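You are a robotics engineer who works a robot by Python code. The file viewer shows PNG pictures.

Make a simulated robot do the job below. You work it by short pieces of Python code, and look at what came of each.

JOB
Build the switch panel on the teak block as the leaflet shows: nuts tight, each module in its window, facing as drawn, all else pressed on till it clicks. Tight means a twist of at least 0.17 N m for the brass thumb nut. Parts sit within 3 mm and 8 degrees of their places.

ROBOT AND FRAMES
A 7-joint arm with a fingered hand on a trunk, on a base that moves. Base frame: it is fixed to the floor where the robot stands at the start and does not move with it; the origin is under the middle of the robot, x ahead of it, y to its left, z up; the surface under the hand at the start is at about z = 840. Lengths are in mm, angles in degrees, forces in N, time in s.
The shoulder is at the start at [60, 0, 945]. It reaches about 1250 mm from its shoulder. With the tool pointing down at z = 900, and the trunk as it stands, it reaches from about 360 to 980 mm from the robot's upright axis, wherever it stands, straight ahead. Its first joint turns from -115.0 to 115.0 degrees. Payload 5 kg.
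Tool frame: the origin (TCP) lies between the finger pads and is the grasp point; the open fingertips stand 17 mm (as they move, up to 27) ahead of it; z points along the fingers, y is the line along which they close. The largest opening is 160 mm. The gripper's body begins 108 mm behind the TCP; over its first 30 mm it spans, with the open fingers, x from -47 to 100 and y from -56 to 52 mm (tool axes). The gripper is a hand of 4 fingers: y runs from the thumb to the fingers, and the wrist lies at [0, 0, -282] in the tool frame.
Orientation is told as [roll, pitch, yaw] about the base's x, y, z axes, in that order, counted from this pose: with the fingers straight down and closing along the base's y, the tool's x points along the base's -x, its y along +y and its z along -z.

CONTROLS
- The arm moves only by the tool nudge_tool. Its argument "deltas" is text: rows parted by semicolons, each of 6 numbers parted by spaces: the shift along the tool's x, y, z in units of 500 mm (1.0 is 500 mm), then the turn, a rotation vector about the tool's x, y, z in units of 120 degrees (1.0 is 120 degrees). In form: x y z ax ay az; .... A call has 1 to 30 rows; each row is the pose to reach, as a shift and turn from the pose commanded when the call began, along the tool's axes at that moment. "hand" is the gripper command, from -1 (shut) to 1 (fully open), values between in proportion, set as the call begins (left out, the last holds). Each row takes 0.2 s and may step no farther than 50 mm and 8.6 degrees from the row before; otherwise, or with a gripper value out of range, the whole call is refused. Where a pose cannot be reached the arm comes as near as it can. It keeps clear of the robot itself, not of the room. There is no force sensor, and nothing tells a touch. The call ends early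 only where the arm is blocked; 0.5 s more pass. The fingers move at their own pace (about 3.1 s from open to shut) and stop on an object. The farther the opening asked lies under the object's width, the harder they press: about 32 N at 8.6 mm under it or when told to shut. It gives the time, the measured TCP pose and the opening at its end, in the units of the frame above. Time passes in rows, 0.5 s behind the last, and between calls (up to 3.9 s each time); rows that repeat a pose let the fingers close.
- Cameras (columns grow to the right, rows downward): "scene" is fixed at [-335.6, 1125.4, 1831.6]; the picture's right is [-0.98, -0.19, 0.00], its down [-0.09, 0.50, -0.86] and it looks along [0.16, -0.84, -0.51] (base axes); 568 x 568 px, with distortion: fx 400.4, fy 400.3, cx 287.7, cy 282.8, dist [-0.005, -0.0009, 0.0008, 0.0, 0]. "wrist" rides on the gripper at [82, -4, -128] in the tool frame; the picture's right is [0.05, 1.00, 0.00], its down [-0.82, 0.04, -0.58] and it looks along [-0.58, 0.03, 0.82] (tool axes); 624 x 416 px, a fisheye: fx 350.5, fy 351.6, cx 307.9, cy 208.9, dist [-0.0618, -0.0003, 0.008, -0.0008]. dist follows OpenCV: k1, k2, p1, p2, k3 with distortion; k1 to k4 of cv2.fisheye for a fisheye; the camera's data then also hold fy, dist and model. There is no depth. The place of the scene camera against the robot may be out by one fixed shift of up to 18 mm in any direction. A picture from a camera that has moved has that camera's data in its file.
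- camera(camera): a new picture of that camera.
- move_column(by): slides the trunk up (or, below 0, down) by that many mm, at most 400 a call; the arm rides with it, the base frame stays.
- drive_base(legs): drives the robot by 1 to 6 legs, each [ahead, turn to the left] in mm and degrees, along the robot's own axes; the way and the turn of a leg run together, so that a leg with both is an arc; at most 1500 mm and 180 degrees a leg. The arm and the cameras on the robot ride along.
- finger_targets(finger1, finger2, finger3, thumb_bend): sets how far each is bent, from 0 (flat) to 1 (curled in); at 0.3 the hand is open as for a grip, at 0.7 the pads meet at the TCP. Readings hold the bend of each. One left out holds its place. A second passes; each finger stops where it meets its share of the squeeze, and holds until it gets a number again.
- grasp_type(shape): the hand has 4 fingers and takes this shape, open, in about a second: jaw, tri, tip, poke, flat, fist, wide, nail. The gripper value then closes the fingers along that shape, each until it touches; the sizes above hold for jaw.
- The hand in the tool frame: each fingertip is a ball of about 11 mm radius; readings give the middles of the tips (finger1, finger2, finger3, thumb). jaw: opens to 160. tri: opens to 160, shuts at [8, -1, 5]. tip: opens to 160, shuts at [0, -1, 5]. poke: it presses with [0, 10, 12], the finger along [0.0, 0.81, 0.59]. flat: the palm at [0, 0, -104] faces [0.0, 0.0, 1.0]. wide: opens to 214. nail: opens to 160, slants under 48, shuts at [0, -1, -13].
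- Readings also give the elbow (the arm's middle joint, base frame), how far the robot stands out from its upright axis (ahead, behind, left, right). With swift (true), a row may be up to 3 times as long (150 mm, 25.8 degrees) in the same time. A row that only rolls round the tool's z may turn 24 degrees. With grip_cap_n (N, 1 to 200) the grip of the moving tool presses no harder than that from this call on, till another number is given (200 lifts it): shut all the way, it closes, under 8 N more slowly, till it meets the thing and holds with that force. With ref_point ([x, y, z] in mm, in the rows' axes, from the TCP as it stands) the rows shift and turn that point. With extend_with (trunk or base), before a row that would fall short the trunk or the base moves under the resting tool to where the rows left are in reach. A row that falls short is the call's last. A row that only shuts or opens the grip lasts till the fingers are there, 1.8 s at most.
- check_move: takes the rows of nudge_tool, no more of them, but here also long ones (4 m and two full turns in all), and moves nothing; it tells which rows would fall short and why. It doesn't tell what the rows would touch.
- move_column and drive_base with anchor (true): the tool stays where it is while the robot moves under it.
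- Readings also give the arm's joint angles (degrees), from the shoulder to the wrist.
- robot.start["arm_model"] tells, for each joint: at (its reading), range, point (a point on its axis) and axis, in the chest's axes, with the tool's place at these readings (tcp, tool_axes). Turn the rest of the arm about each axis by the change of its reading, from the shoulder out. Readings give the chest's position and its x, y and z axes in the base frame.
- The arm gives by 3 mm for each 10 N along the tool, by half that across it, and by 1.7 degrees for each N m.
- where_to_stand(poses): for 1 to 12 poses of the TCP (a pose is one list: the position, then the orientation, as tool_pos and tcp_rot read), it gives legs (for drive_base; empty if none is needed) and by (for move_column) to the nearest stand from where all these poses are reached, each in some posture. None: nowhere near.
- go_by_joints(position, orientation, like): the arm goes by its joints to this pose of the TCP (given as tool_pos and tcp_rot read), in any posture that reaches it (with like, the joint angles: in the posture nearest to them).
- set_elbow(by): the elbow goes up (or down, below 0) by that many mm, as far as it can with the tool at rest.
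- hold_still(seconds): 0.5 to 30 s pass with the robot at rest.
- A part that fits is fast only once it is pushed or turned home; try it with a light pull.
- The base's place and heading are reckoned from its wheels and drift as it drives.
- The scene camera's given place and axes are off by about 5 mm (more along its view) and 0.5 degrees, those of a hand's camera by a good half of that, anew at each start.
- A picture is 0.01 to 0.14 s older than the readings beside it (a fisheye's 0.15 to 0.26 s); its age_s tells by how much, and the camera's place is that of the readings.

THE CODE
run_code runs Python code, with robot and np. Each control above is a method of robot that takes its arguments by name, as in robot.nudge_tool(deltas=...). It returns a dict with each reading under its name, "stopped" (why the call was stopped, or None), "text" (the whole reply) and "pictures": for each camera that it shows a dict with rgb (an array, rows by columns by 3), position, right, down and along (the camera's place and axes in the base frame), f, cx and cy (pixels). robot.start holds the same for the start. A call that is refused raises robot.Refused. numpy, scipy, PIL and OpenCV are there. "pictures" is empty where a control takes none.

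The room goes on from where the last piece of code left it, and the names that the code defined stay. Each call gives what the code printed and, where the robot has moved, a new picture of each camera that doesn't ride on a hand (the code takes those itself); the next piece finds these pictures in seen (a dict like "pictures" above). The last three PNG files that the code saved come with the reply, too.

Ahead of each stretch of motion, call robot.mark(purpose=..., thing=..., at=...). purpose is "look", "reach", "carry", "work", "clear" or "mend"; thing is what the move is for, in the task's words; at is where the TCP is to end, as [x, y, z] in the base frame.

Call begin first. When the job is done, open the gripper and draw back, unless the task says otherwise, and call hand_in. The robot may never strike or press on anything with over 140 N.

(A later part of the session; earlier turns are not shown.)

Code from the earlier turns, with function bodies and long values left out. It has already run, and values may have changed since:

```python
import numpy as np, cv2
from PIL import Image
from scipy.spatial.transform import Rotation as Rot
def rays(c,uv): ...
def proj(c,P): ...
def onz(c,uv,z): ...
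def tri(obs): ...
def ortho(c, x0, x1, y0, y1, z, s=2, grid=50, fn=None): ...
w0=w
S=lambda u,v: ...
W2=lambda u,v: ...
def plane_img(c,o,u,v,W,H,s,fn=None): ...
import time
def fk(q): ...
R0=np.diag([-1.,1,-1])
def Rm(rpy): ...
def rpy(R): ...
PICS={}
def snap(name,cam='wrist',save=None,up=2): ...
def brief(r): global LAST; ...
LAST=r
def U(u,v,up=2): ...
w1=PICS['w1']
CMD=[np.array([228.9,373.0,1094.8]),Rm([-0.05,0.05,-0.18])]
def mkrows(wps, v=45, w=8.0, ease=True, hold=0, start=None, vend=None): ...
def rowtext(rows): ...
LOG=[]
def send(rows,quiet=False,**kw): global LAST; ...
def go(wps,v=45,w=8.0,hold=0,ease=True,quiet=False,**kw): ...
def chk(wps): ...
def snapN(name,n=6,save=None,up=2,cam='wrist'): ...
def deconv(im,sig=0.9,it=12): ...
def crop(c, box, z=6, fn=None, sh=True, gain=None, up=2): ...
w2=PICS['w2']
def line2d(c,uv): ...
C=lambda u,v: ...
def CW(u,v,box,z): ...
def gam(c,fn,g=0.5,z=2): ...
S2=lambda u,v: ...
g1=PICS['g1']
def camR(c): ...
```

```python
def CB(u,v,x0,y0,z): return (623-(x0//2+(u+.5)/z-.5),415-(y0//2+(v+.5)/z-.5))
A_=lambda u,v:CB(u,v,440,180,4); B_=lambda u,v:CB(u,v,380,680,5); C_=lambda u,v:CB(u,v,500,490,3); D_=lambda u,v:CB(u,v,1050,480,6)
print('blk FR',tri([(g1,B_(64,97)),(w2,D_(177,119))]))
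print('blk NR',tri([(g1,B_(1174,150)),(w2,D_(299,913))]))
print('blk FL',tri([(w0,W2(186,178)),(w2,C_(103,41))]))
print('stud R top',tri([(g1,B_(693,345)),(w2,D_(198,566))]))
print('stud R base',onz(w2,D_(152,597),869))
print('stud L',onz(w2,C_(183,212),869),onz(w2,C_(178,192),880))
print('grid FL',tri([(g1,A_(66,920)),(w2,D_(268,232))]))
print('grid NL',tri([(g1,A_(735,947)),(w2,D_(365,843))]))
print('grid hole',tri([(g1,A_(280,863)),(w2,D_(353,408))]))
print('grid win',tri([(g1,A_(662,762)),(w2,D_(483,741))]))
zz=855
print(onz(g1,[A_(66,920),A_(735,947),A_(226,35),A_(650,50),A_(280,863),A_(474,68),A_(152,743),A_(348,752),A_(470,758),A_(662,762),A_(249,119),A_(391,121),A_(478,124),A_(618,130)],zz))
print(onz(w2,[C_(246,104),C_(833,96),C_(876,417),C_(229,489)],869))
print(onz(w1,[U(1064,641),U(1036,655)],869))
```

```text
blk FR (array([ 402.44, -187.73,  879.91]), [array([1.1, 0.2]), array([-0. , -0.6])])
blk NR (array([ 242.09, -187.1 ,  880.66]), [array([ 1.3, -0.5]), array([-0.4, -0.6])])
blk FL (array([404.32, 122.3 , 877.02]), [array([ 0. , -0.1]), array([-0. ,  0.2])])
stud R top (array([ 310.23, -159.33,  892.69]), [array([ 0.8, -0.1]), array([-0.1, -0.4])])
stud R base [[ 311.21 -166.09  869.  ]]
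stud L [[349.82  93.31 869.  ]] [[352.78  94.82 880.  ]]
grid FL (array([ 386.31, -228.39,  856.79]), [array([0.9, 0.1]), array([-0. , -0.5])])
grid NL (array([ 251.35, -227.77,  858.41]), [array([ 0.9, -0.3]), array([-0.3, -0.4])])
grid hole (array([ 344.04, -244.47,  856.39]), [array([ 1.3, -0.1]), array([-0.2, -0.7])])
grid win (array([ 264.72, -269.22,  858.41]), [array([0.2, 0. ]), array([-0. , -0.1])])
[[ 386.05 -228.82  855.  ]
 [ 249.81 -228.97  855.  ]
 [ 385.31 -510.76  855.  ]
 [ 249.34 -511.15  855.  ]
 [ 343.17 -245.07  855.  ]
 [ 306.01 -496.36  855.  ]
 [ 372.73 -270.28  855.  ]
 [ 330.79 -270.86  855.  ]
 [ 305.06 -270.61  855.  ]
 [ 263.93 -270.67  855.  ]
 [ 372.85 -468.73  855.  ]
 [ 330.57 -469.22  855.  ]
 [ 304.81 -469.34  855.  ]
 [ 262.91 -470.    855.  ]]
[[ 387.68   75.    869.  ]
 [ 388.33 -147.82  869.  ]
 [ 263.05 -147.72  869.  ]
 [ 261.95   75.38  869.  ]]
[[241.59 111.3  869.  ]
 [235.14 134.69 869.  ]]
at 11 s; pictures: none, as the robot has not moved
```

```python
from scipy.optimize import least_squares
from scipy.ndimage import map_coordinates
MN_p=np.array([81.5,-4,-127.6]); MN_R=Rot.from_rotvec(np.radians([-28.11,-26.69,84.08])).as_matrix()
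def rv(v): return Rot.from_rotvec(np.radians(v)).as_matrix()
def toolpose(c):
    Rc=camR(c)@MN_R.T; Rt=Rm(c['tcp_rot'])
    Rs=[Rc,Rt]; 
    if c.get('cmd') is not None: Rs.append(c['cmd'][1])
    R=Rot.from_matrix(np.array(Rs)).mean().as_matrix()
    ps=[c['position']-R@MN_p,np.array(c['tool_pos'])]
    return np.mean(ps,0),R
MOUNT=np.zeros(6)
def camat(c,p,R,m=None):
    m=MOUNT if m is None else m
    Rc=R@rv(m[3:])@MN_R
    d=dict(c); d['position']=p+R@(MN_p+m[:3]); d['right'],d['down'],d['along']=Rc.T
    return d
def cal(c,d=None,m=None):
    if 'tp' not in c: c['tp']=toolpose(c)
    p,R=c['tp']
    if d is None: d=c.get('d',np.zeros(6))
    return camat(c,p+d[:3],rv(d[3:])@R,m)
for n,l in zip(['w2','L1','L2','g1'],LOG): PICS[n]['cmd']=(l[1],l[2])
def Rz(a): return rv([0,0,a])
def seg(a,b,step=4,trim=2.):
    a=np.array(a,float);b=np.array(b,float);L=np.linalg.norm(b-a);t=(b-a)/L
    n=max(2,int((L-2*trim)/step)+1)
    return np.linspace(trim/L,1-trim/L,n)
def search(c,P,T,rng=3.,thr=3.,sign=0):
    # P points, T tangents (3D); returns edge pixel, normal, strength
    if 'f32' not in c: c['f32']=cv2.GaussianBlur(c['rgb'].astype(np.float32),(0,0),0.5)
    uv=proj(c,P); t=proj(c,P+T*.5)-proj(c,P-T*.5); t/=np.linalg.norm(t,axis=1)[:,None]+1e-12
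    n=np.c_[-t[:,1],t[:,0]]
    s=np.arange(-rng-.5,rng+.51,.25)
    prof=0
    for o in (-1,0,1):
        Q=uv[:,None]+n[:,None]*s[None,:,None]+t[:,None]*o
        prof=prof+np.stack([map_coordinates(c['f32'][...,k],[Q[...,1],Q[...,0]],order=1,mode='nearest') for k in range(3)],-1)/3
    gv=prof[:,4:]-prof[:,:-4]; g=np.linalg.norm(gv,axis=-1)/np.sqrt(3); ss=s[2:-2]
    if np.any(sign): g=g*((gv.sum(-1)*np.reshape(sign,(-1,1)))>=0)
    gw=g*np.exp(-.5*(ss/(rng*1.0))**2)
    pk=np.zeros_like(g,bool); pk[:,1:-1]=(g[:,1:-1]>=g[:,:-2])&(g[:,1:-1]>g[:,2:])
    i=np.argmax(gw*pk,1); ar=np.arange(len(i)); ok=pk[ar,i]&(g[ar,i]>thr)
    off=np.zeros(len(i))
    for j in np.where(ok)[0]:
        a,b=max(0,i[j]-4),min(g.shape[1],i[j]+5); ww=np.maximum(g[j,a:b]-.7*g[j,i[j]],0); off[j]=(ww*ss[a:b]).sum()/ww.sum()
    H,W=c['rgb'].shape[:2]
    ok&=(uv[:,0]>3)&(uv[:,0]<W-4)&(uv[:,1]>3)&(uv[:,1]<H-4)
    if c.get('mask') is not None:
        ok&=~c['mask'][np.clip(uv[:,1].astype(int),0,H-1),np.clip(uv[:,0].astype(int),0,W-1)]
    return uv+n*off[:,None],n,ok
def polymask(polys):
    m=np.zeros((416,624),np.uint8)
    for p in polys: cv2.fillPoly(m,[np.array([U(*x) for x in p]).round().astype(np.int32)],1)
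    return m>0
JAWMASK=polymask([[(0,0),(430,0),(425,40),(355,190),(356,385),(322,400),(322,470),(290,490),(295,580),(240,600),(140,530),(70,410),(70,110),(0,60)],[(0,0),(1248,0),(1105,60),(1105,260),(1120,340),(1090,410),(1088,480),(1030,525),(950,520),(938,300),(810,40),(420,50)]])
def rect(x0,x1,y0,y1,z): 
    return {'far':((x1,y0,z),(x1,y1,z)),'near':((x0,y0,z),(x0,y1,z)),'left':((x0,y1,z),(x1,y1,z)),'right':((x0,y0,z),(x1,y0,z))}
def place(segs,x,y,z,yaw):
    R=Rz(yaw); return [(R@np.array(a)+[x,y,z],R@np.array(b)+[x,y,z]) for a,b in segs]
def draw(c,segs,fn=None,z=2,box=None,pts=None,im=None,col=(255,0,255),g=.7):
    if im is None:
        im=c['rgb'][::-1,::-1]; im=(255*(im/255.)**g).astype(np.uint8)
        im=cv2.resize(im,None,fx=z,fy=z,interpolation=cv2.INTER_CUBIC)
    T=lambda uv:((np.array([623,415])-uv+.5)*z-.5)
    for a,b in segs:
        uv=T(proj(c,np.linspace(a,b,12)))
        cv2.polylines(im,[(uv*16).astype(np.int32)],False,col,1,cv2.LINE_AA,4)
    if pts is not None:
        for uv in T(proj(c,pts)): cv2.circle(im,tuple(int(x) for x in uv*16),40,(0,255,0),1,cv2.LINE_AA,4)
    o=im
    if box is not None: o=im[int(box[1]*z/2):int(box[3]*z/2),int(box[0]*z/2):int(box[2]*z/2)]
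    if fn: Image.fromarray(o).save(fn)
    return im
def efit(x0,views,prior,rngs=(5,3,2,1.5),step=4,sig=.5,extra=None,thr=3.,verbose=True):
    # views: list of functions x -> (cam, segs); prior: sigma per parameter (about x0)
    x0=np.array(x0,float); x=x0.copy(); prior=np.array(prior,float)
    def pts(segs,ts):
        return np.concatenate([np.outer(1-t,a)+np.outer(t,b) for (a,b),t in zip(segs,ts)])
    for rng in rngs:
        D=[]
        for f in views:
            c,segs=f(x); ts=[seg(a,b,step,min(2.,.2*np.linalg.norm(np.subtract(b,a)))) for a,b in segs]
            T=np.concatenate([np.tile(np.subtract(b,a)/np.linalg.norm(np.subtract(b,a)),(len(t),1)) for (a,b),t in zip(segs,ts)])
            e,n,ok=search(c,pts(segs,ts),T,rng,thr); D.append((ts,e[ok],n[ok],ok))
        def res(x,split=False):
            o=[]
            for f,(ts,e,n,ok) in zip(views,D):
                c,segs=f(x); o.append(((proj(c,pts(segs,ts)[ok])-e)*n).sum(1))
            if split: return o
            r=np.concatenate(o)/sig; k=max(rng/4,.5)/sig
            r=np.sign(r)*k*np.sqrt(np.log1p((r/k)**2))
            return np.concatenate([r,(x-x0)/prior]+([extra(x)] if extra else []))
        s=least_squares(res,x,method='lm',max_nfev=30*len(x)); x=s.x
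    if verbose: print('n,med|r|',[(len(o),round(float(np.median(np.abs(o))),2) if len(o) else 0) for o in res(x,True)])
    try: sd=np.sqrt(np.diag(np.linalg.inv(s.jac.T@s.jac)))
    except Exception: sd=None
    return x,sd
for n in ['w0','w1','w2','L1','L2','g1']: PICS[n]['mask']=JAWMASK
def blocksegs(b):
    x,y,z,yaw,W,L,W2_,L2_=b
    return place(list(rect(-W/2,W/2,-L/2,L/2,0).values())+list(rect(-W2_/2,W2_/2,-L2_/2,L2_/2,0).values()),x,y,z,yaw)
def gridsegs(g):
    x,y,z,yaw,W,L,xi,xo,yo=g
    s=list(rect(-W/2,W/2,-L/2,L/2,0).values())
    s+=[((xi,-yo,0),(xi,yo,0)),((-xi,-yo,0),(-xi,yo,0)),((xi,yo,0),(xo,yo,0)),((-xi,yo,0),(-xo,yo,0)),((-xo,-yo,0),(-xo,yo,0))]
    return place(s,x,y,z,yaw)
def coversegs(v):
    x,y,z,yaw,W,L,xi,xo,yo=v
    r=rect(-W/2,W/2,-L/2,L/2,0); s=[r['far'],r['left'],r['right']]
    s+=[((xi,yo,0),(xo,yo,0)),((-xi,yo,0),(-xo,yo,0)),((xi,-yo,0),(xo,-yo,0)),((-xi,-yo,0),(-xo,-yo,0)),((-xo,-yo,0),(-xo,yo,0)),((xo,-yo,0),(xo,yo,0))]
    return place(s,x,y,z,yaw)
def tablesegs(t):
    x0,x1,y0,y1,z=t; return [(np.array(a,float),np.array(b,float)) for a,b in rect(x0,x1,y0,y1,z).values()]
print(onz(w2,[U(680,194),U(681,348),U(613,211),U(604,319),U(360,219)],852),onz(w0,[U(648,293),U(644,481),U(720,318),U(724,451)],852))
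print(onz(w1,[U(493,720),U(585,141)],840),onz(g1,[U(823,231),U(388,219),U(890,640)],840))
b0=[322.5,-33,878,0,160,308,122,217]; g0=[318,-369,856,0,135.5,281,12.7,54.3,99]
draw(cal(w2),blocksegs(b0)+gridsegs(g0),'a.png'); draw(cal(g1),blocksegs(b0)+gridsegs(g0),'b.png');
```

```text
[[694.26  68.   852.  ]
 [535.58  67.27 852.  ]
 [669.58 118.55 852.  ]
 [557.6  116.76 852.  ]
 [665.07 323.93 852.  ]] [[690.52 375.46 852.  ]
 [530.5  372.24 852.  ]
 [668.1  322.23 852.  ]
 [554.37 322.78 852.  ]]
[[207.94 447.04 840.  ]
 [749.9  443.07 840.  ]] [[ 208.3  -507.23  840.  ]
 [ 503.14 -510.48  840.  ]
 [ 207.01 -237.91  840.  ]]
at 11 s; pictures: a.png, b.png
```

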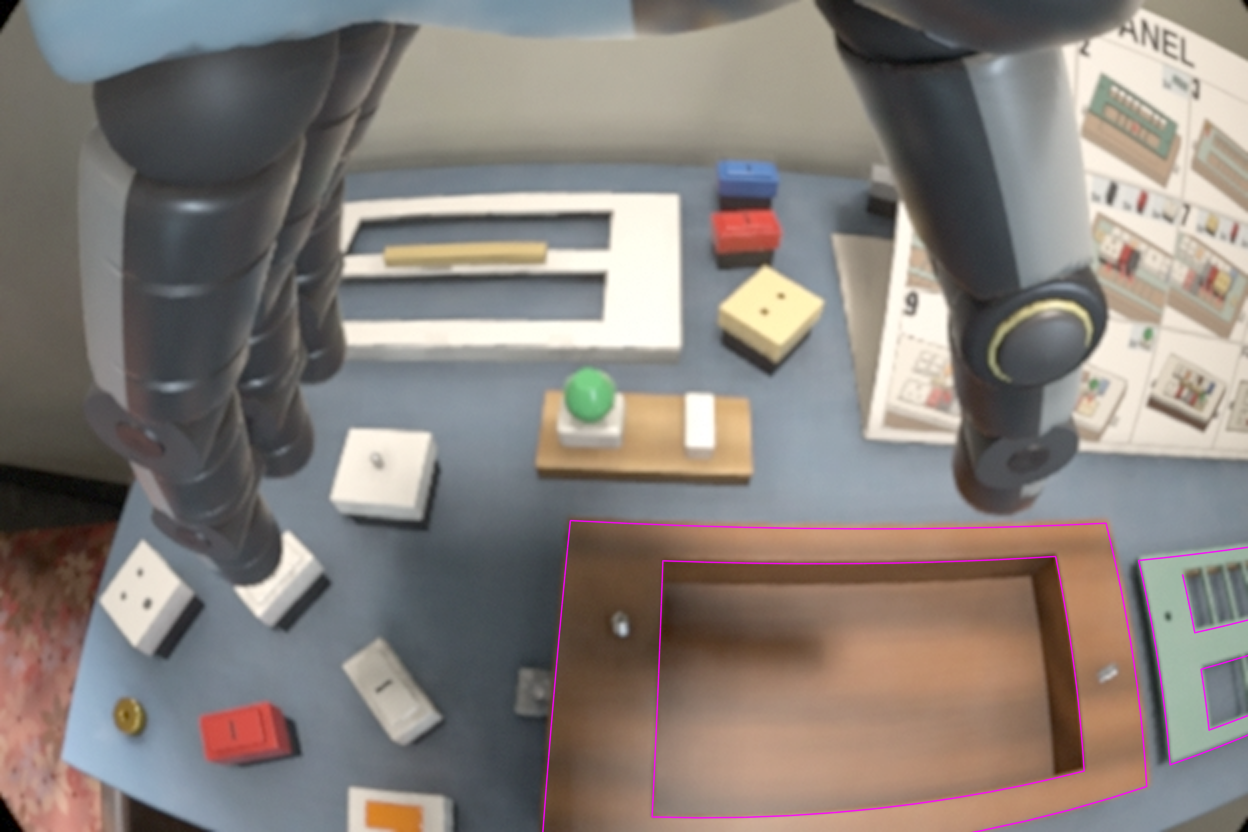

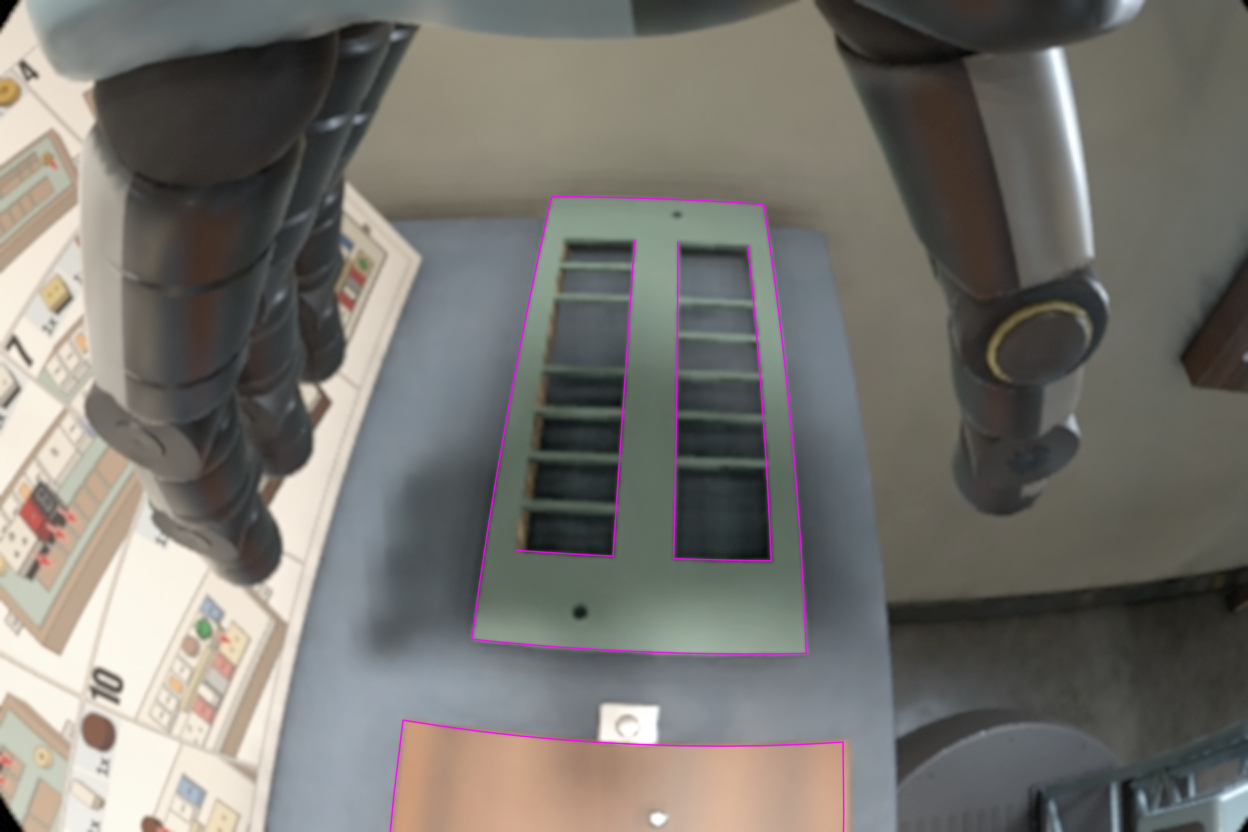

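```python
v0=[613,220,852,0,160,305,12,57,103]; t0=[207,750,-508,445,840]
names=['w0','w1','w2','g1']
X0=np.r_[np.zeros(6),np.zeros(24),b0,g0,v0,t0]
pr=np.r_[[2.5]*3,[.3]*3,[2,2,.6,.08,.08,.2],[.55,.55,.55,.07,.07,.07]*3,[10]*8,[10]*9,[10]*9,[10]*5]
def mk(i,n):
    def f(x):
        c=cal(PICS[n],x[6+6*i:12+6*i],x[:6]); b,g,v,t=x[30:38],x[38:47],x[47:56],x[56:61]
        x0,x1,y0,y1,z=t
        T={'w0':[((x1,150,z),(x1,y1,z)),((330,y1,z),(x1,y1,z))],'w1':[((x1,150,z),(x1,y1,z)),((x0,y1,z),(x1,y1,z)),((x0,-100,z),(x0,y1,z))],
           'w2':[((x1,60,z),(x1,300,z)),((x0+40,y1,z),(370,y1,z))],'g1':[((x0,y0,z),(x0,-160,z)),((400,y0,z),(490,y0,z)),((x0,y0,z),(235,y0,z))]}[n]
        s=blocksegs(b)+T
        if n in('w2','g1'): s+=gridsegs(g)
        if n!='g1': s+=coversegs(v)
        return c,s
    return f
t_=time.time()
X,sd=efit(X0,[mk(i,n) for i,n in enumerate(names)],pr,rngs=(4,2.5,1.5),step=8,sig=.6)
print(time.time()-t_)
for a,b,l in [(0,6,'mount'),(6,12,'w0'),(12,18,'w1'),(18,24,'w2'),(24,30,'g1'),(30,38,'blk'),(38,47,'grid'),(47,56,'cover'),(56,61,'table')]: print(l,X[a:b],'+-',sd[a:b])
c,s=mk(2,'w2')(X); draw(c,s,'a.png'); c,s=mk(1,'w1')(X); draw(c,s,'b.png');
```

```text
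n,med|r| [(260, 0.14), (364, 0.15), (395, 0.18), (276, 0.15)]
5.632404565811157
mount [ 1.64  0.53 -0.25 -0.16 -0.17 -0.1 ] +- [0.72 0.84 2.24 0.06 0.09 0.05]
w0 [-1.36 -0.2   0.56  0.02 -0.07  0.18] +- [0.61 0.65 0.42 0.07 0.06 0.06]
w1 [ 0.17  0.02 -0.2   0.    0.03  0.17] +- [0.43 0.5  0.42 0.05 0.05 0.05]
w2 [-0.13 -0.03 -0.83  0.03  0.04 -0.13] +- [0.42 0.5  0.38 0.05 0.05 0.05]
g1 [ 0.05  0.02  0.57 -0.03  0.04 -0.06] +- [0.54 0.54 0.42 0.07 0.06 0.05]
blk [322.29 -31.23 878.01   0.03 162.37 310.59 122.4  216.38] +- [0.79 0.51 2.33 0.06 0.46 0.89 0.36 0.69]
grid [ 319.28 -371.49  853.29    0.    137.16  286.15   12.98   55.24  100.65] +- [0.82 1.31 2.4  0.07 0.53 1.34 0.1  0.26 0.57]
cover [608.16 222.96 855.19   0.77 160.52 306.46  11.99  56.94 103.26] +- [ 1.65  0.82  2.47  0.09  0.82  0.76 10.    0.27  0.33]
table [ 207.12  758.69 -514.12  449.79  835.56] +- [0.64 2.04 1.68 1.23 2.39]
at 11 s; pictures: a.png, b.png
```

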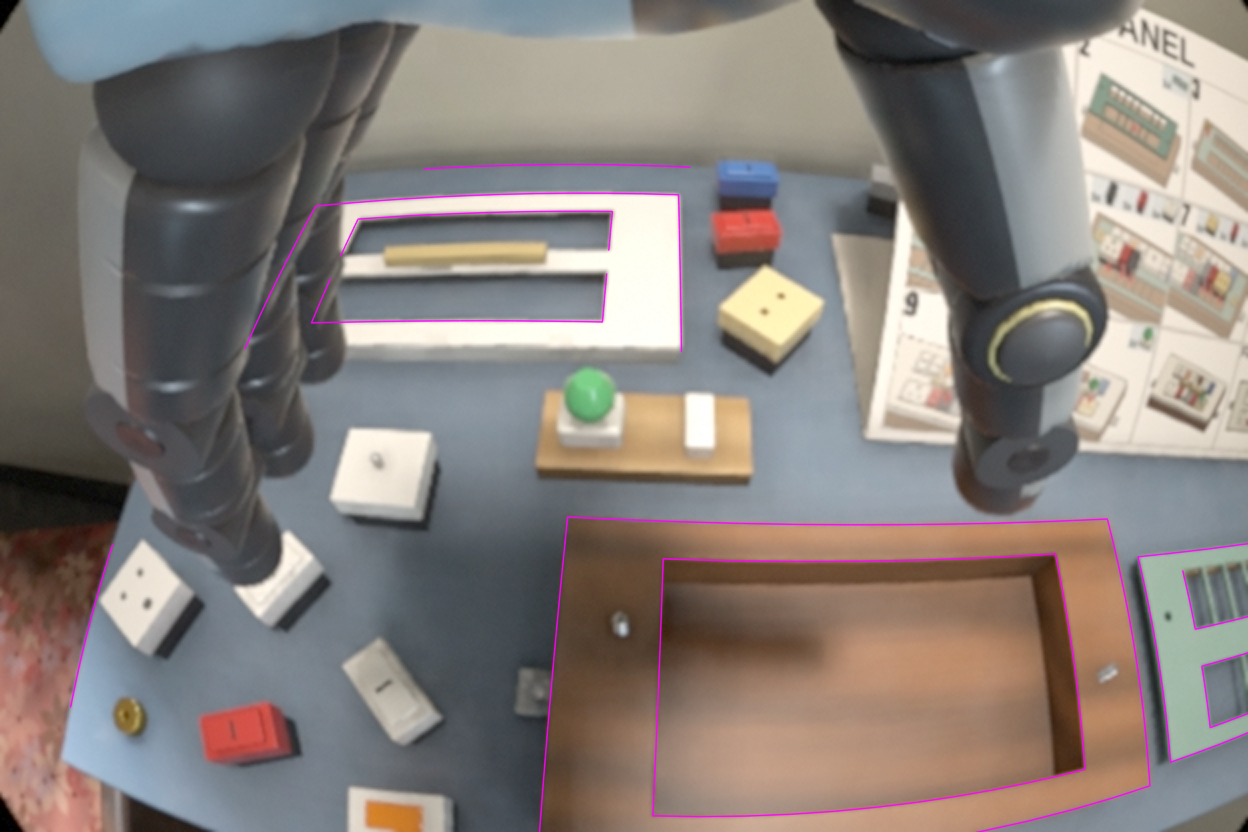

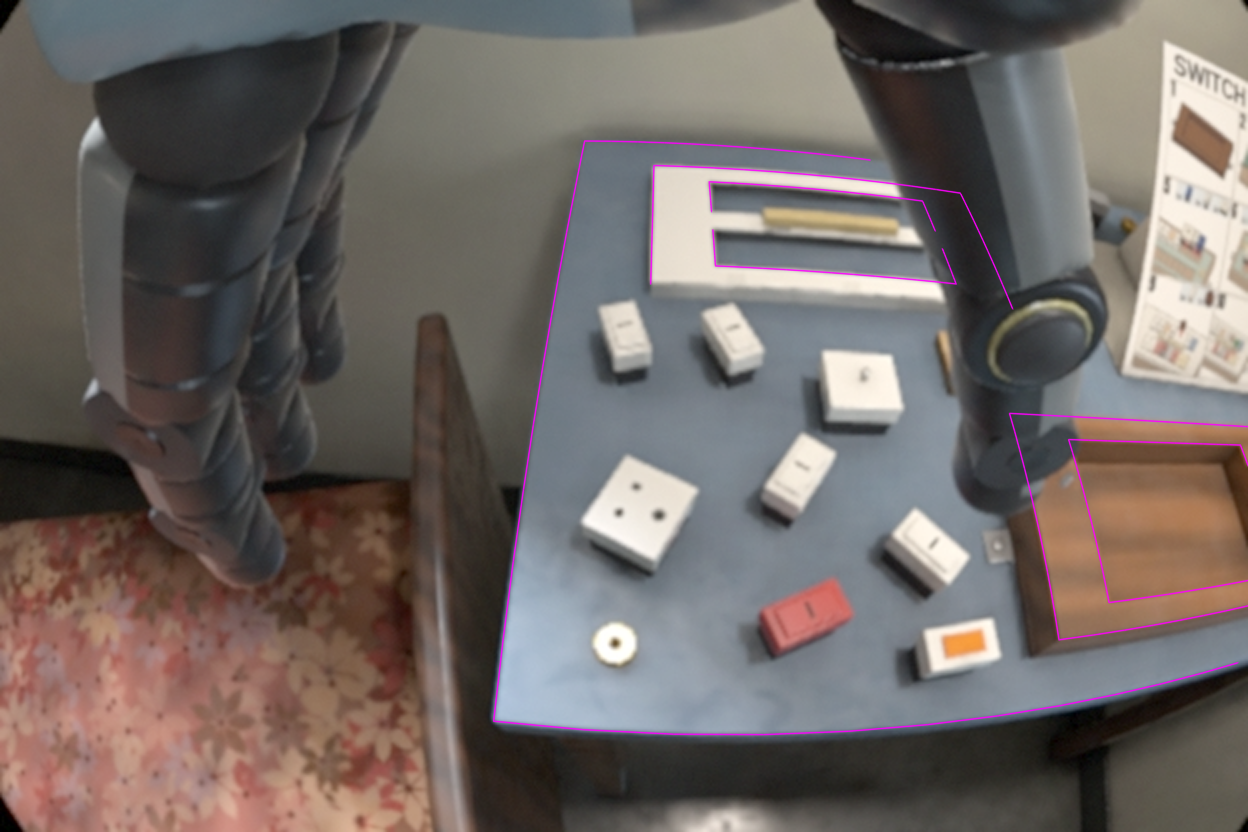

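```python
MOUNT=X[:6].copy()
for i,n in enumerate(names): PICS[n]['d']=X[6+6*i:12+6*i].copy()
BLK=X[30:38].copy();GRD=X[38:47].copy();COV=X[47:56].copy();TAB=X[56:61].copy()
def toolcam(c,m=None): return camat(c,np.zeros(3),np.eye(3),m)
def ball(c,p,r=11,n=36):
    d=np.array(p,float)-c['position']; D=np.linalg.norm(d); d/=D
    a=np.cross(d,[1,0,0.1]); a/=np.linalg.norm(a); b=np.cross(d,a)
    th=np.linspace(0,2*np.pi,n+1); rr=r*np.sqrt(1-(r/D)**2)
    P=np.array(p)-d*r*r/D+rr*(np.outer(np.cos(th),a)+np.outer(np.sin(th),b))
    return [(P[i],P[i+1]) for i in range(n)]
def tipsegs(c,tc=None):
    tc=tc or toolcam(c)
    return sum([ball(tc,p) for p in c['fingertips']],[])
for n,f in (('g1','a.png'),('w2','b.png')):
    c=PICS[n]; tc=toolcam(c); print(c['fingertips'])
    im=draw(tc,tipsegs(c),z=5,g=.5)
    Image.fromarray(np.hstack([im[780:1530,380:950],im[780:1530,2300:2780]])).save(f)
```

```text
[[29.6, 89.7, 6.1], [-0.4, 89.9, 5.1], [-30.3, 90.1, 6.6], [-0.1, -91.5, 4.2]]
[[29.6, 89.7, 6.1], [-0.4, 89.9, 5.1], [-30.3, 90.1, 6.6], [-0.1, -91.5, 4.2]]
at 11 s; pictures: a.png, b.png
```

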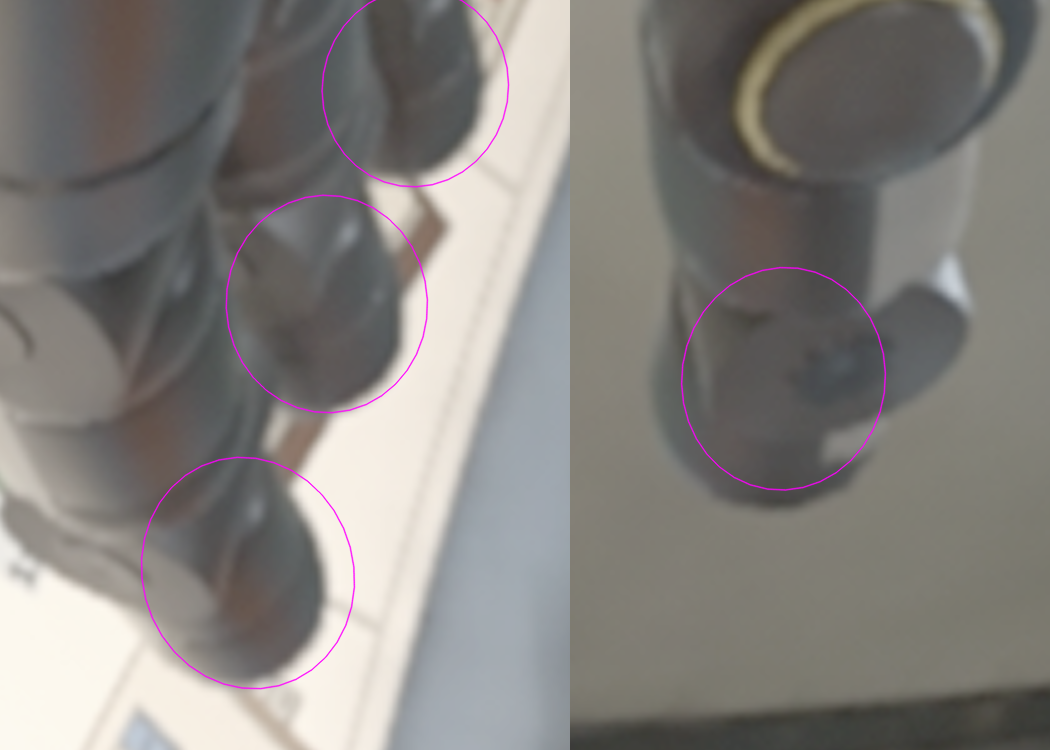

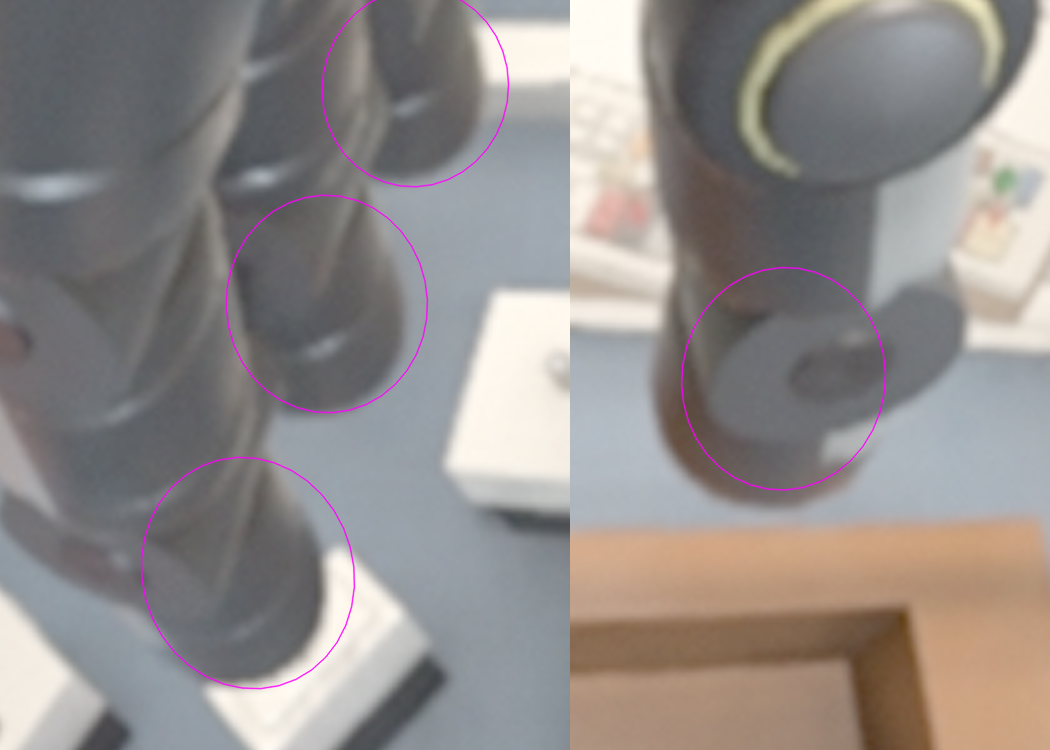

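```python
_snapN=snapN
def snapN(name,n=4,save=None,up=2,cam='wrist'):
    c=_snapN(name,n,save,up,cam); c['cmd']=(CMD[0].copy(),CMD[1].copy()); return c
H=lambda w:float(np.clip(w/80-1,-1,1))
g1c=cal(g1)
print('holes',onz(g1c,[A_(280,863),A_(474,68)],GRD[2])-GRD[:3])
print('studR',tri([(g1c,B_(693,345)),(cal(w2),D_(198,566))]))
go([([319.5,-371.5,895],[0,0,-90])],v=40,hand=H(152))
print(LAST['fingertips'])
snapN('g2',4,save='a.png')
```

```text
holes [[  24.99  126.63    0.  ]
 [ -12.17 -127.83    0.  ]]
studR (array([ 310.1 , -158.43,  891.25]), [array([-0.4,  0.1]), array([0.1, 0.2])])
t 12.5 pos [319.4, -372.5, 894.0] rot [0.1, 0.1, -90.1] err [-0.1 -1.  -1. ] [ 0.1 -0.1 -0.1] w 151.8 stop None
[[29.7, 87.5, 6.7], [-0.6, 86.8, 7.5], [-30.1, 87.2, 7.3], [-0.1, -88.1, 3.9]]
at 12 s; pictures: scene, a.png
```

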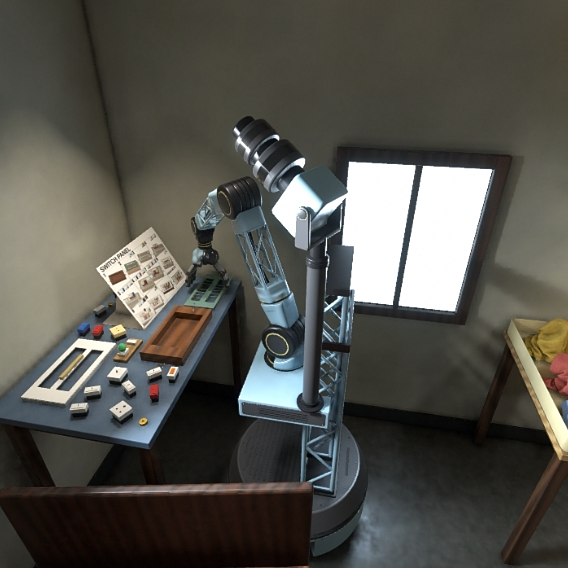

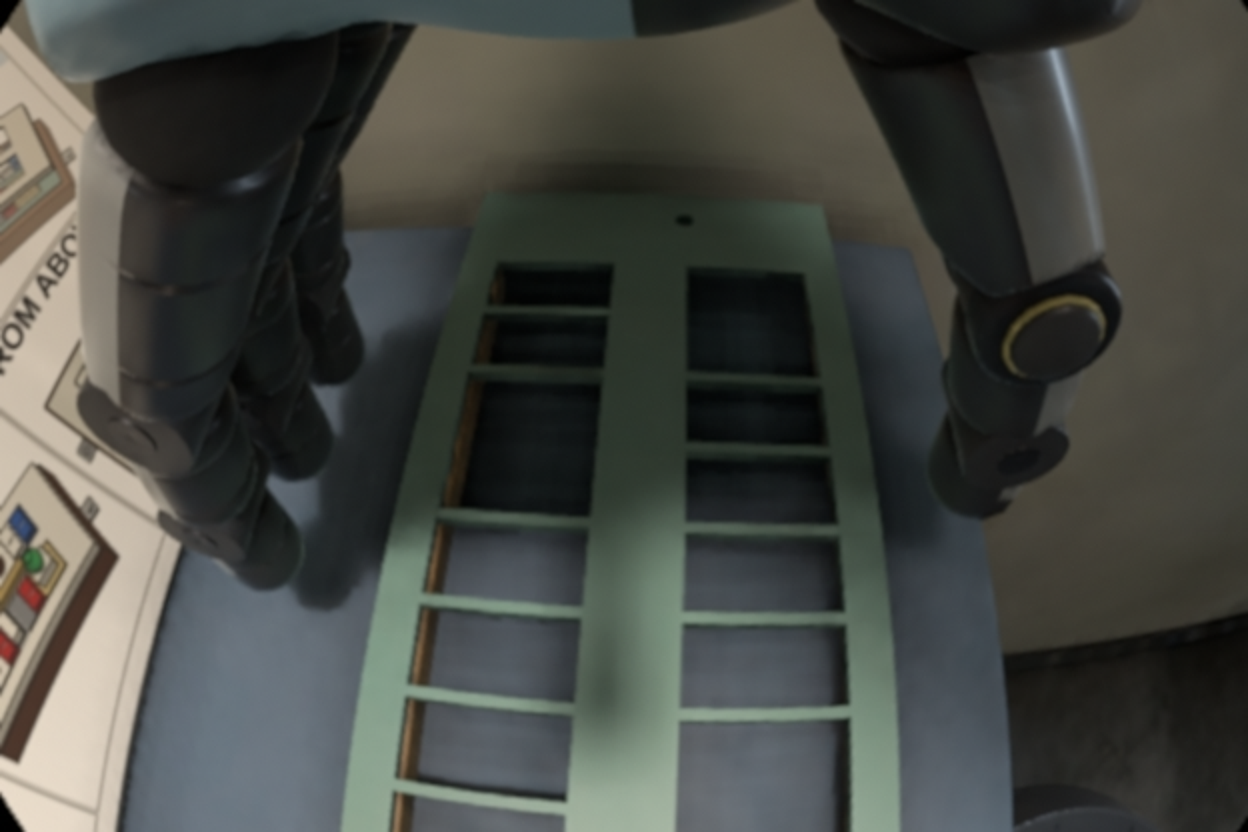

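```python
g2=PICS['g2']; g2['mask']=cv2.dilate(JAWMASK.astype(np.uint8),np.ones((1,25),np.uint8))>0
# leaflet point matches between views, via rectified pictures
Lo=np.array([636,-60,1101.]); Lv=np.array([482,-50.7,841.])-Lo; Lv/=np.linalg.norm(Lv); Lu=np.array([-.06,-1,0.]); Lu-=Lv*(Lu@Lv); Lu/=np.linalg.norm(Lu)
s_=2.0
def rectL(n):
    c=cal(PICS[n]); im=plane_img(c,Lo,Lu,Lv,425,305,s_)
    m=dict(c); m['rgb']=np.repeat((~(PICS[n]['mask'])).astype(np.uint8)[...,None]*255,3,2)
    mm=plane_img(m,Lo,Lu,Lv,425,305,s_)[...,0]>250
    return im,mm
RL={n:rectL(n) for n in ['L1','L2','g1','g2','w2']}
Image.fromarray(np.vstack([np.hstack([RL['L1'][0],RL['L2'][0]]),np.hstack([RL['g1'][0],RL['w2'][0]])])).save('a.png')
```

```text
at 12 s; pictures: a.png
```

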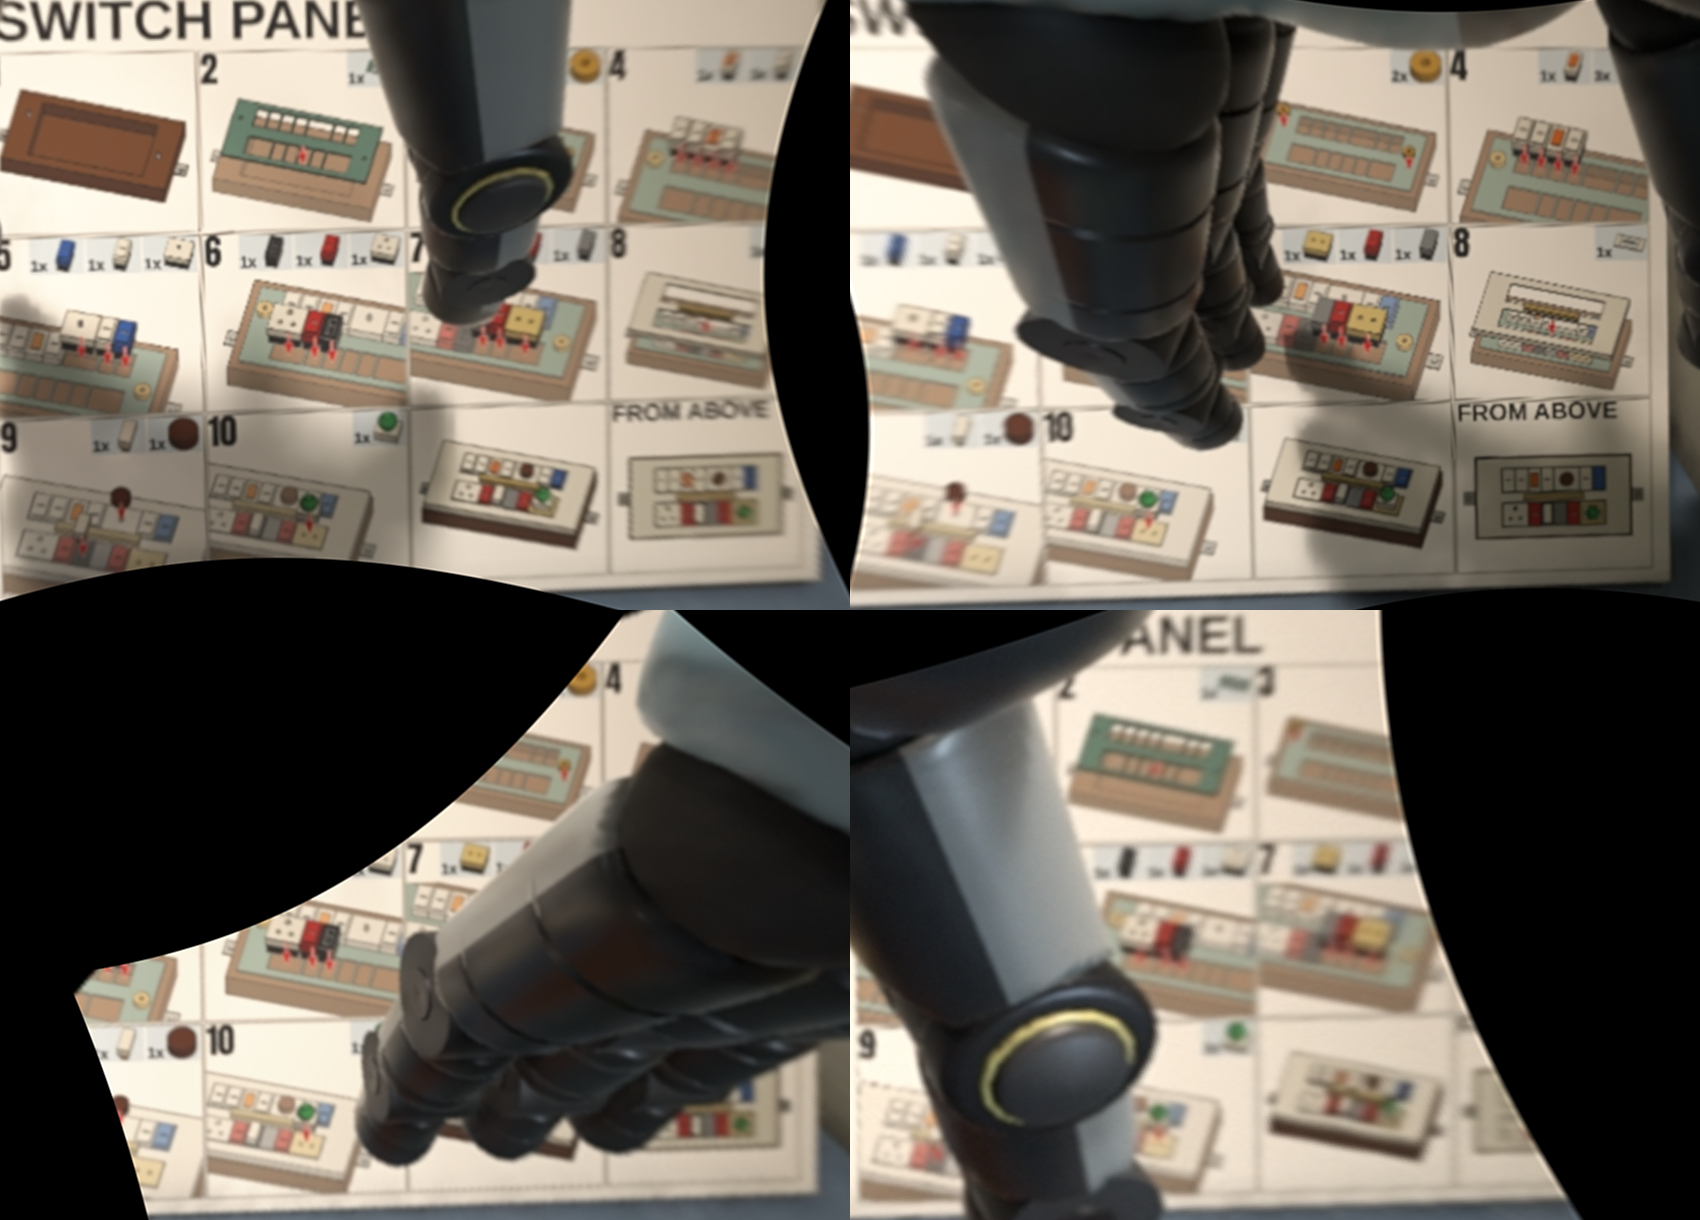

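```python
def hp(im):
    g=np.log(im.astype(np.float32)+8); g=cv2.GaussianBlur(g,(0,0),1.5); return g-cv2.GaussianBlur(g,(0,0),8)
HP={n:hp(RL[n][0]) for n in RL}
def match(a,b,R=14,Sr=14):
    out=[]
    gr=HP[a].mean(2)
    m=cv2.erode((RL[a][1]&RL[b][1]).astype(np.uint8),np.ones((2*R+17,2*R+17),np.uint8))
    m[:R+Sr+1]=0;m[-R-Sr-1:]=0;m[:,:R+Sr+1]=0;m[:,-R-Sr-1:]=0
    ps=cv2.goodFeaturesToTrack(gr,40,.05,25,mask=m,blockSize=11)
    if ps is None: return out
    for x,y in ps.reshape(-1,2).astype(int):
        r=cv2.matchTemplate(HP[b][y-R-Sr:y+R+Sr+1,x-R-Sr:x+R+Sr+1],HP[a][y-R:y+R+1,x-R:x+R+1],cv2.TM_CCOEFF_NORMED)
        j,i=np.unravel_index(r.argmax(),r.shape)
        if r.max()<.88 or min(i,j)==0 or max(i,j)==2*Sr: continue
        di=(r[j,i-1]-r[j,i+1])/(2*(r[j,i-1]-2*r[j,i]+r[j,i+1])); dj=(r[j-1,i]-r[j+1,i])/(2*(r[j-1,i]-2*r[j,i]+r[j+1,i]))
        f=lambda n,x,y:proj(cal(PICS[n]),Lo+Lu*(x+.5)/s_+Lv*(y+.5)/s_)[0]
        out.append((f(a,x,y),f(b,x+i+di-Sr,y+j+dj-Sr)))
    return out
MT={}
for a,b in [('L1','L2'),('L1','g1'),('L2','g1'),('L1','w2'),('L2','w2'),('L2','g2')]:
    m=match(a,b); print(a,b,len(m))
    if m: MT[(a,b)]=np.array(m)
names=['w0','w1','w2','g1','g2','L1','L2']
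def divsegs(g,p,d,t):
    x,y,z,yaw,W,L,xi,xo,yo=g; s=[]
    for sg,ks in ((1,[3,2,1,0,-2,-3]),(-1,[2,1,0,-1,-2])):
        for k in ks:
            s+=[((sg*(xi+2),k*p-d/2,0),(sg*(xo-4),k*p-d/2,0)),((sg*(xi+2),k*p+d/2,-t),(sg*(xo-4),k*p+d/2,-t))]
    return place(s,x,y,z,yaw)
NV=len(names); o_=6+6*NV
X0=np.r_[np.zeros(o_),BLK,GRD,COV,TAB,25.5,2.6,3,0,0,0]
pr=np.r_[[2.]*3,[.3]*3,[2,2,.6,.08,.08,.2],[.55,.55,.55,.07,.07,.07]*(NV-1),[10]*8,[10]*9,[10]*9,[10]*5,2,2,2,20,5,5]
def camx(x,n): i=names.index(n); return cal(PICS[n],x[6+6*i:12+6*i],x[:6])
def mk(n):
    def f(x):
        c=camx(x,n); y=x[o_:]; b,g,v,t=y[0:8],y[8:17],y[17:26],y[26:31]
        x0,x1,y0,y1,z=t
        T={'w0':[((x1,150,z),(x1,y1,z)),((330,y1,z),(x1,y1,z))],'w1':[((x1,150,z),(x1,y1,z)),((x0,y1,z),(x1,y1,z)),((x0,-100,z),(x0,y1,z))],
           'w2':[((x1,60,z),(x1,300,z)),((x0+40,y1,z),(370,y1,z))],'g1':[((x0,y0,z),(x0,-160,z)),((400,y0,z),(490,y0,z)),((x0,y0,z),(235,y0,z))],
           'g2':[((x0,y0,z),(x0,-290,z)),((400,y0,z),(450,y0,z)),((x0,y0,z),(235,y0,z))]}[n]
        s=T
        if n!='g2': s+=blocksegs(b)
        if n in('w2','g1','g2'): s+=gridsegs(g)
        if n in('g1','g2'): s+=divsegs(g,*y[31:34])
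        if n[0]=='w': s+=coversegs(v)
        return c,s
    return f
Ln=np.cross(Lu,Lv)
def leafres(x):
    d,a,b=x[-3:]; n=rv(Lu*a+Lv*b)@Ln; p0=Lo+Lu*200+Lv*150+Ln*d; o=[]
    for (A,B),m in MT.items():
        ca,cb=camx(x,A),camx(x,B); r=rays(ca,m[:,0]); P=ca['position']+r*(((p0-ca['position'])@n)/(r@n))[:,None]
        o.append((proj(cb,P)-m[:,1]).ravel())
    r=np.concatenate(o)/.4
    return np.sign(r)*2*np.sqrt(np.log1p((r/2)**2))
X,sd=efit(X0,[mk(n) for n in names[:5]],pr,rngs=(3,2,1.5),step=8,sig=.6,extra=leafres)
print('leaf',np.median(np.abs(leafres(X)))*.4)
print('mount',X[:6],sd[:6])
for i,n in enumerate(names): print(n,X[6+6*i:12+6*i])
for a,b,l in [(0,8,'blk'),(8,17,'grid'),(17,26,'cover'),(26,31,'table'),(31,37,'div,leaf')]: print(l,X[o_+a:o_+b],'+-',sd[o_+a:o_+b])
c,s=mk('g2')(X); draw(c,s,'a.png');
```

```text
L1 L2 26
L1 g1 15
L2 g1 20
L1 w2 32
L2 w2 16
L2 g2 2
n,med|r| [(258, 0.14), (362, 0.15), (394, 0.19), (365, 0.2), (209, 0.16)]
leaf 0.10619281182630891
mount [ 1.48 -0.2  -0.77 -0.22 -0.13 -0.09] [0.41 0.47 1.06 0.05 0.06 0.04]
w0 [-1.54 -0.78  0.8   0.   -0.08  0.2 ]
w1 [ 0.46 -0.42 -0.03 -0.04  0.    0.18]
w2 [-0.24  0.09 -0.63  0.    0.01 -0.1 ]
g1 [ 0.18  0.34  0.32 -0.06  0.05 -0.05]
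g2 [-0.38 -0.52  0.61  0.03 -0.01  0.02]
L1 [ 0.73  1.48 -0.12  0.18  0.06 -0.12]
L2 [-0.62 -0.9  -0.84 -0.08  0.    0.1 ]
blk [322.04 -31.29 879.39   0.01 161.85 309.66 122.08 215.85] +- [0.43 0.42 1.18 0.05 0.28 0.4  0.23 0.42]
grid [ 318.97 -370.97  855.64    0.02  136.12  286.95   12.77   55.03  101.41] +- [0.47 0.56 1.19 0.06 0.31 0.69 0.06 0.15 0.31]
cover [607.05 222.27 856.73   0.75 160.01 305.71  11.99  56.76 103.03] +- [ 1.13  0.6   1.48  0.09  0.69  0.5  10.    0.22  0.26]
table [ 207.25  757.1  -512.19  448.56  837.15] +- [0.42 1.25 0.97 0.8  1.36]
div,leaf [25.53  0.65  3.68 -3.31  0.89 -1.54] +- [0.07 0.17 0.3  0.88 0.09 0.08]
at 12 s; pictures: a.png
```

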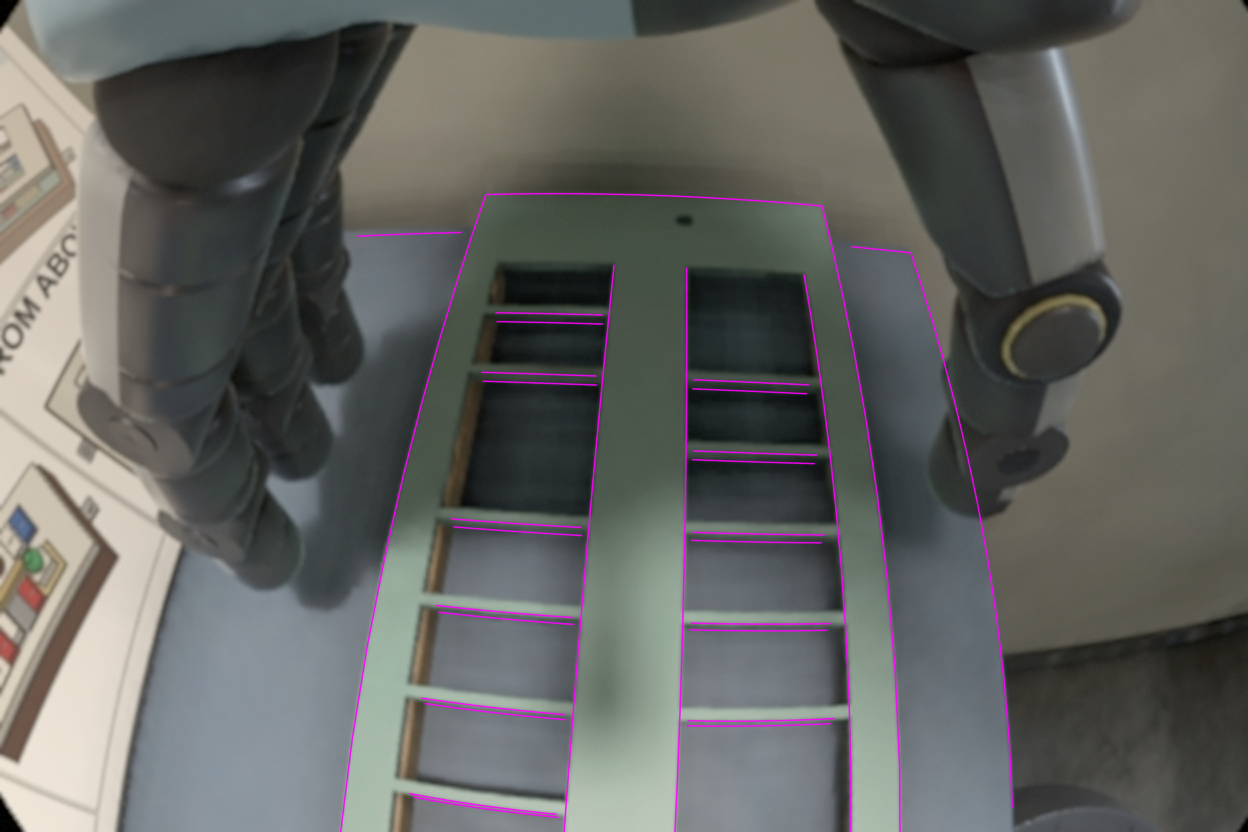

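```python
def divsegs(g,p,d,t):
    x,y,z,yaw,W,L,xi,xo,yo=g; s=[]
    for sg,ks in ((1,[3,2,1,0,-2,-3]),(-1,[2,1,0,-1,-2])):
        for k in ks:
            s+=[((sg*(xi+2),k*p-d/2,0),(sg*(xo-4),k*p-d/2,0)),((sg*(xi+2),k*p+d/2,0),(sg*(xo-4),k*p+d/2,0))]
    s+=[((xi+2,-yo,0),(xo-4,-yo,0)),((-xi-2,-yo,0),(-xo+4,-yo,0))]
    return place(s,x,y,z,yaw)
X1=X.copy(); X1[o_+31:o_+34]=[25.6,4,3]; X1[o_+9]-=.5
X0b=X0.copy()
def efit2(xinit,xprior,views,prior,**kw):
    ex=kw.pop('extra',None); prior=np.array(prior,float)
    e=lambda x:np.r_[(x-xprior)/prior,ex(x) if ex else []]
    return efit(xinit,views,prior*1e3,extra=e,**kw)
X,sd=efit2(X1,X0,[mk(n) for n in names[:5]],pr,rngs=(2,1.5,1.2),step=8,sig=.6,extra=leafres)
print('mount',X[:6],sd[:6])
for i,n in enumerate(names): print(n,X[6+6*i:12+6*i])
for a,b,l in [(0,8,'blk'),(8,17,'grid'),(17,26,'cover'),(26,31,'table'),(31,37,'div,leaf')]: print(l,X[o_+a:o_+b],'+-',sd[o_+a:o_+b])
c,s=mk('g2')(X); draw(c,s,'a.png',z=4,box=(330,170,930,832));
```

```text
n,med|r| [(256, 0.13), (362, 0.15), (393, 0.18), (383, 0.17), (213, 0.17)]
mount [ 2.08 -0.6  -0.37 -0.21 -0.14 -0.11] [0.41 0.45 1.05 0.04 0.05 0.04]
w0 [-1.52 -0.51  0.74  0.   -0.08  0.19]
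w1 [ 0.36 -0.22 -0.04 -0.02  0.01  0.17]
w2 [-0.2   0.1  -0.7   0.    0.01 -0.11]
g1 [ 0.22 -0.81  0.38 -0.11  0.05 -0.05]
g2 [-0.33  0.76  0.36  0.07 -0.01  0.03]
L1 [ 0.7   1.34  0.01  0.18  0.06 -0.12]
L2 [-0.62 -1.13 -0.64 -0.09 -0.    0.1 ]
blk [321.58 -31.82 878.71   0.03 161.99 310.   122.19 216.05] +- [0.42 0.41 1.17 0.05 0.27 0.4  0.23 0.41]
grid [ 318.64 -370.79  854.64    0.04  136.44  284.87   12.81   55.16  100.32] +- [0.46 0.5  1.16 0.05 0.26 0.57 0.06 0.13 0.24]
cover [606.75 222.02 856.04   0.77 160.17 305.96  11.98  56.8  103.13] +- [ 1.11  0.59  1.47  0.09  0.68  0.49 10.    0.22  0.26]
table [ 206.64  757.18 -513.83  448.49  836.24] +- [0.41 1.19 0.88 0.78 1.34]
div,leaf [25.65  4.16  3.   -3.29  0.89 -1.53] +- [0.06 0.11 2.   0.87 0.09 0.08]
at 12 s; pictures: a.png
```

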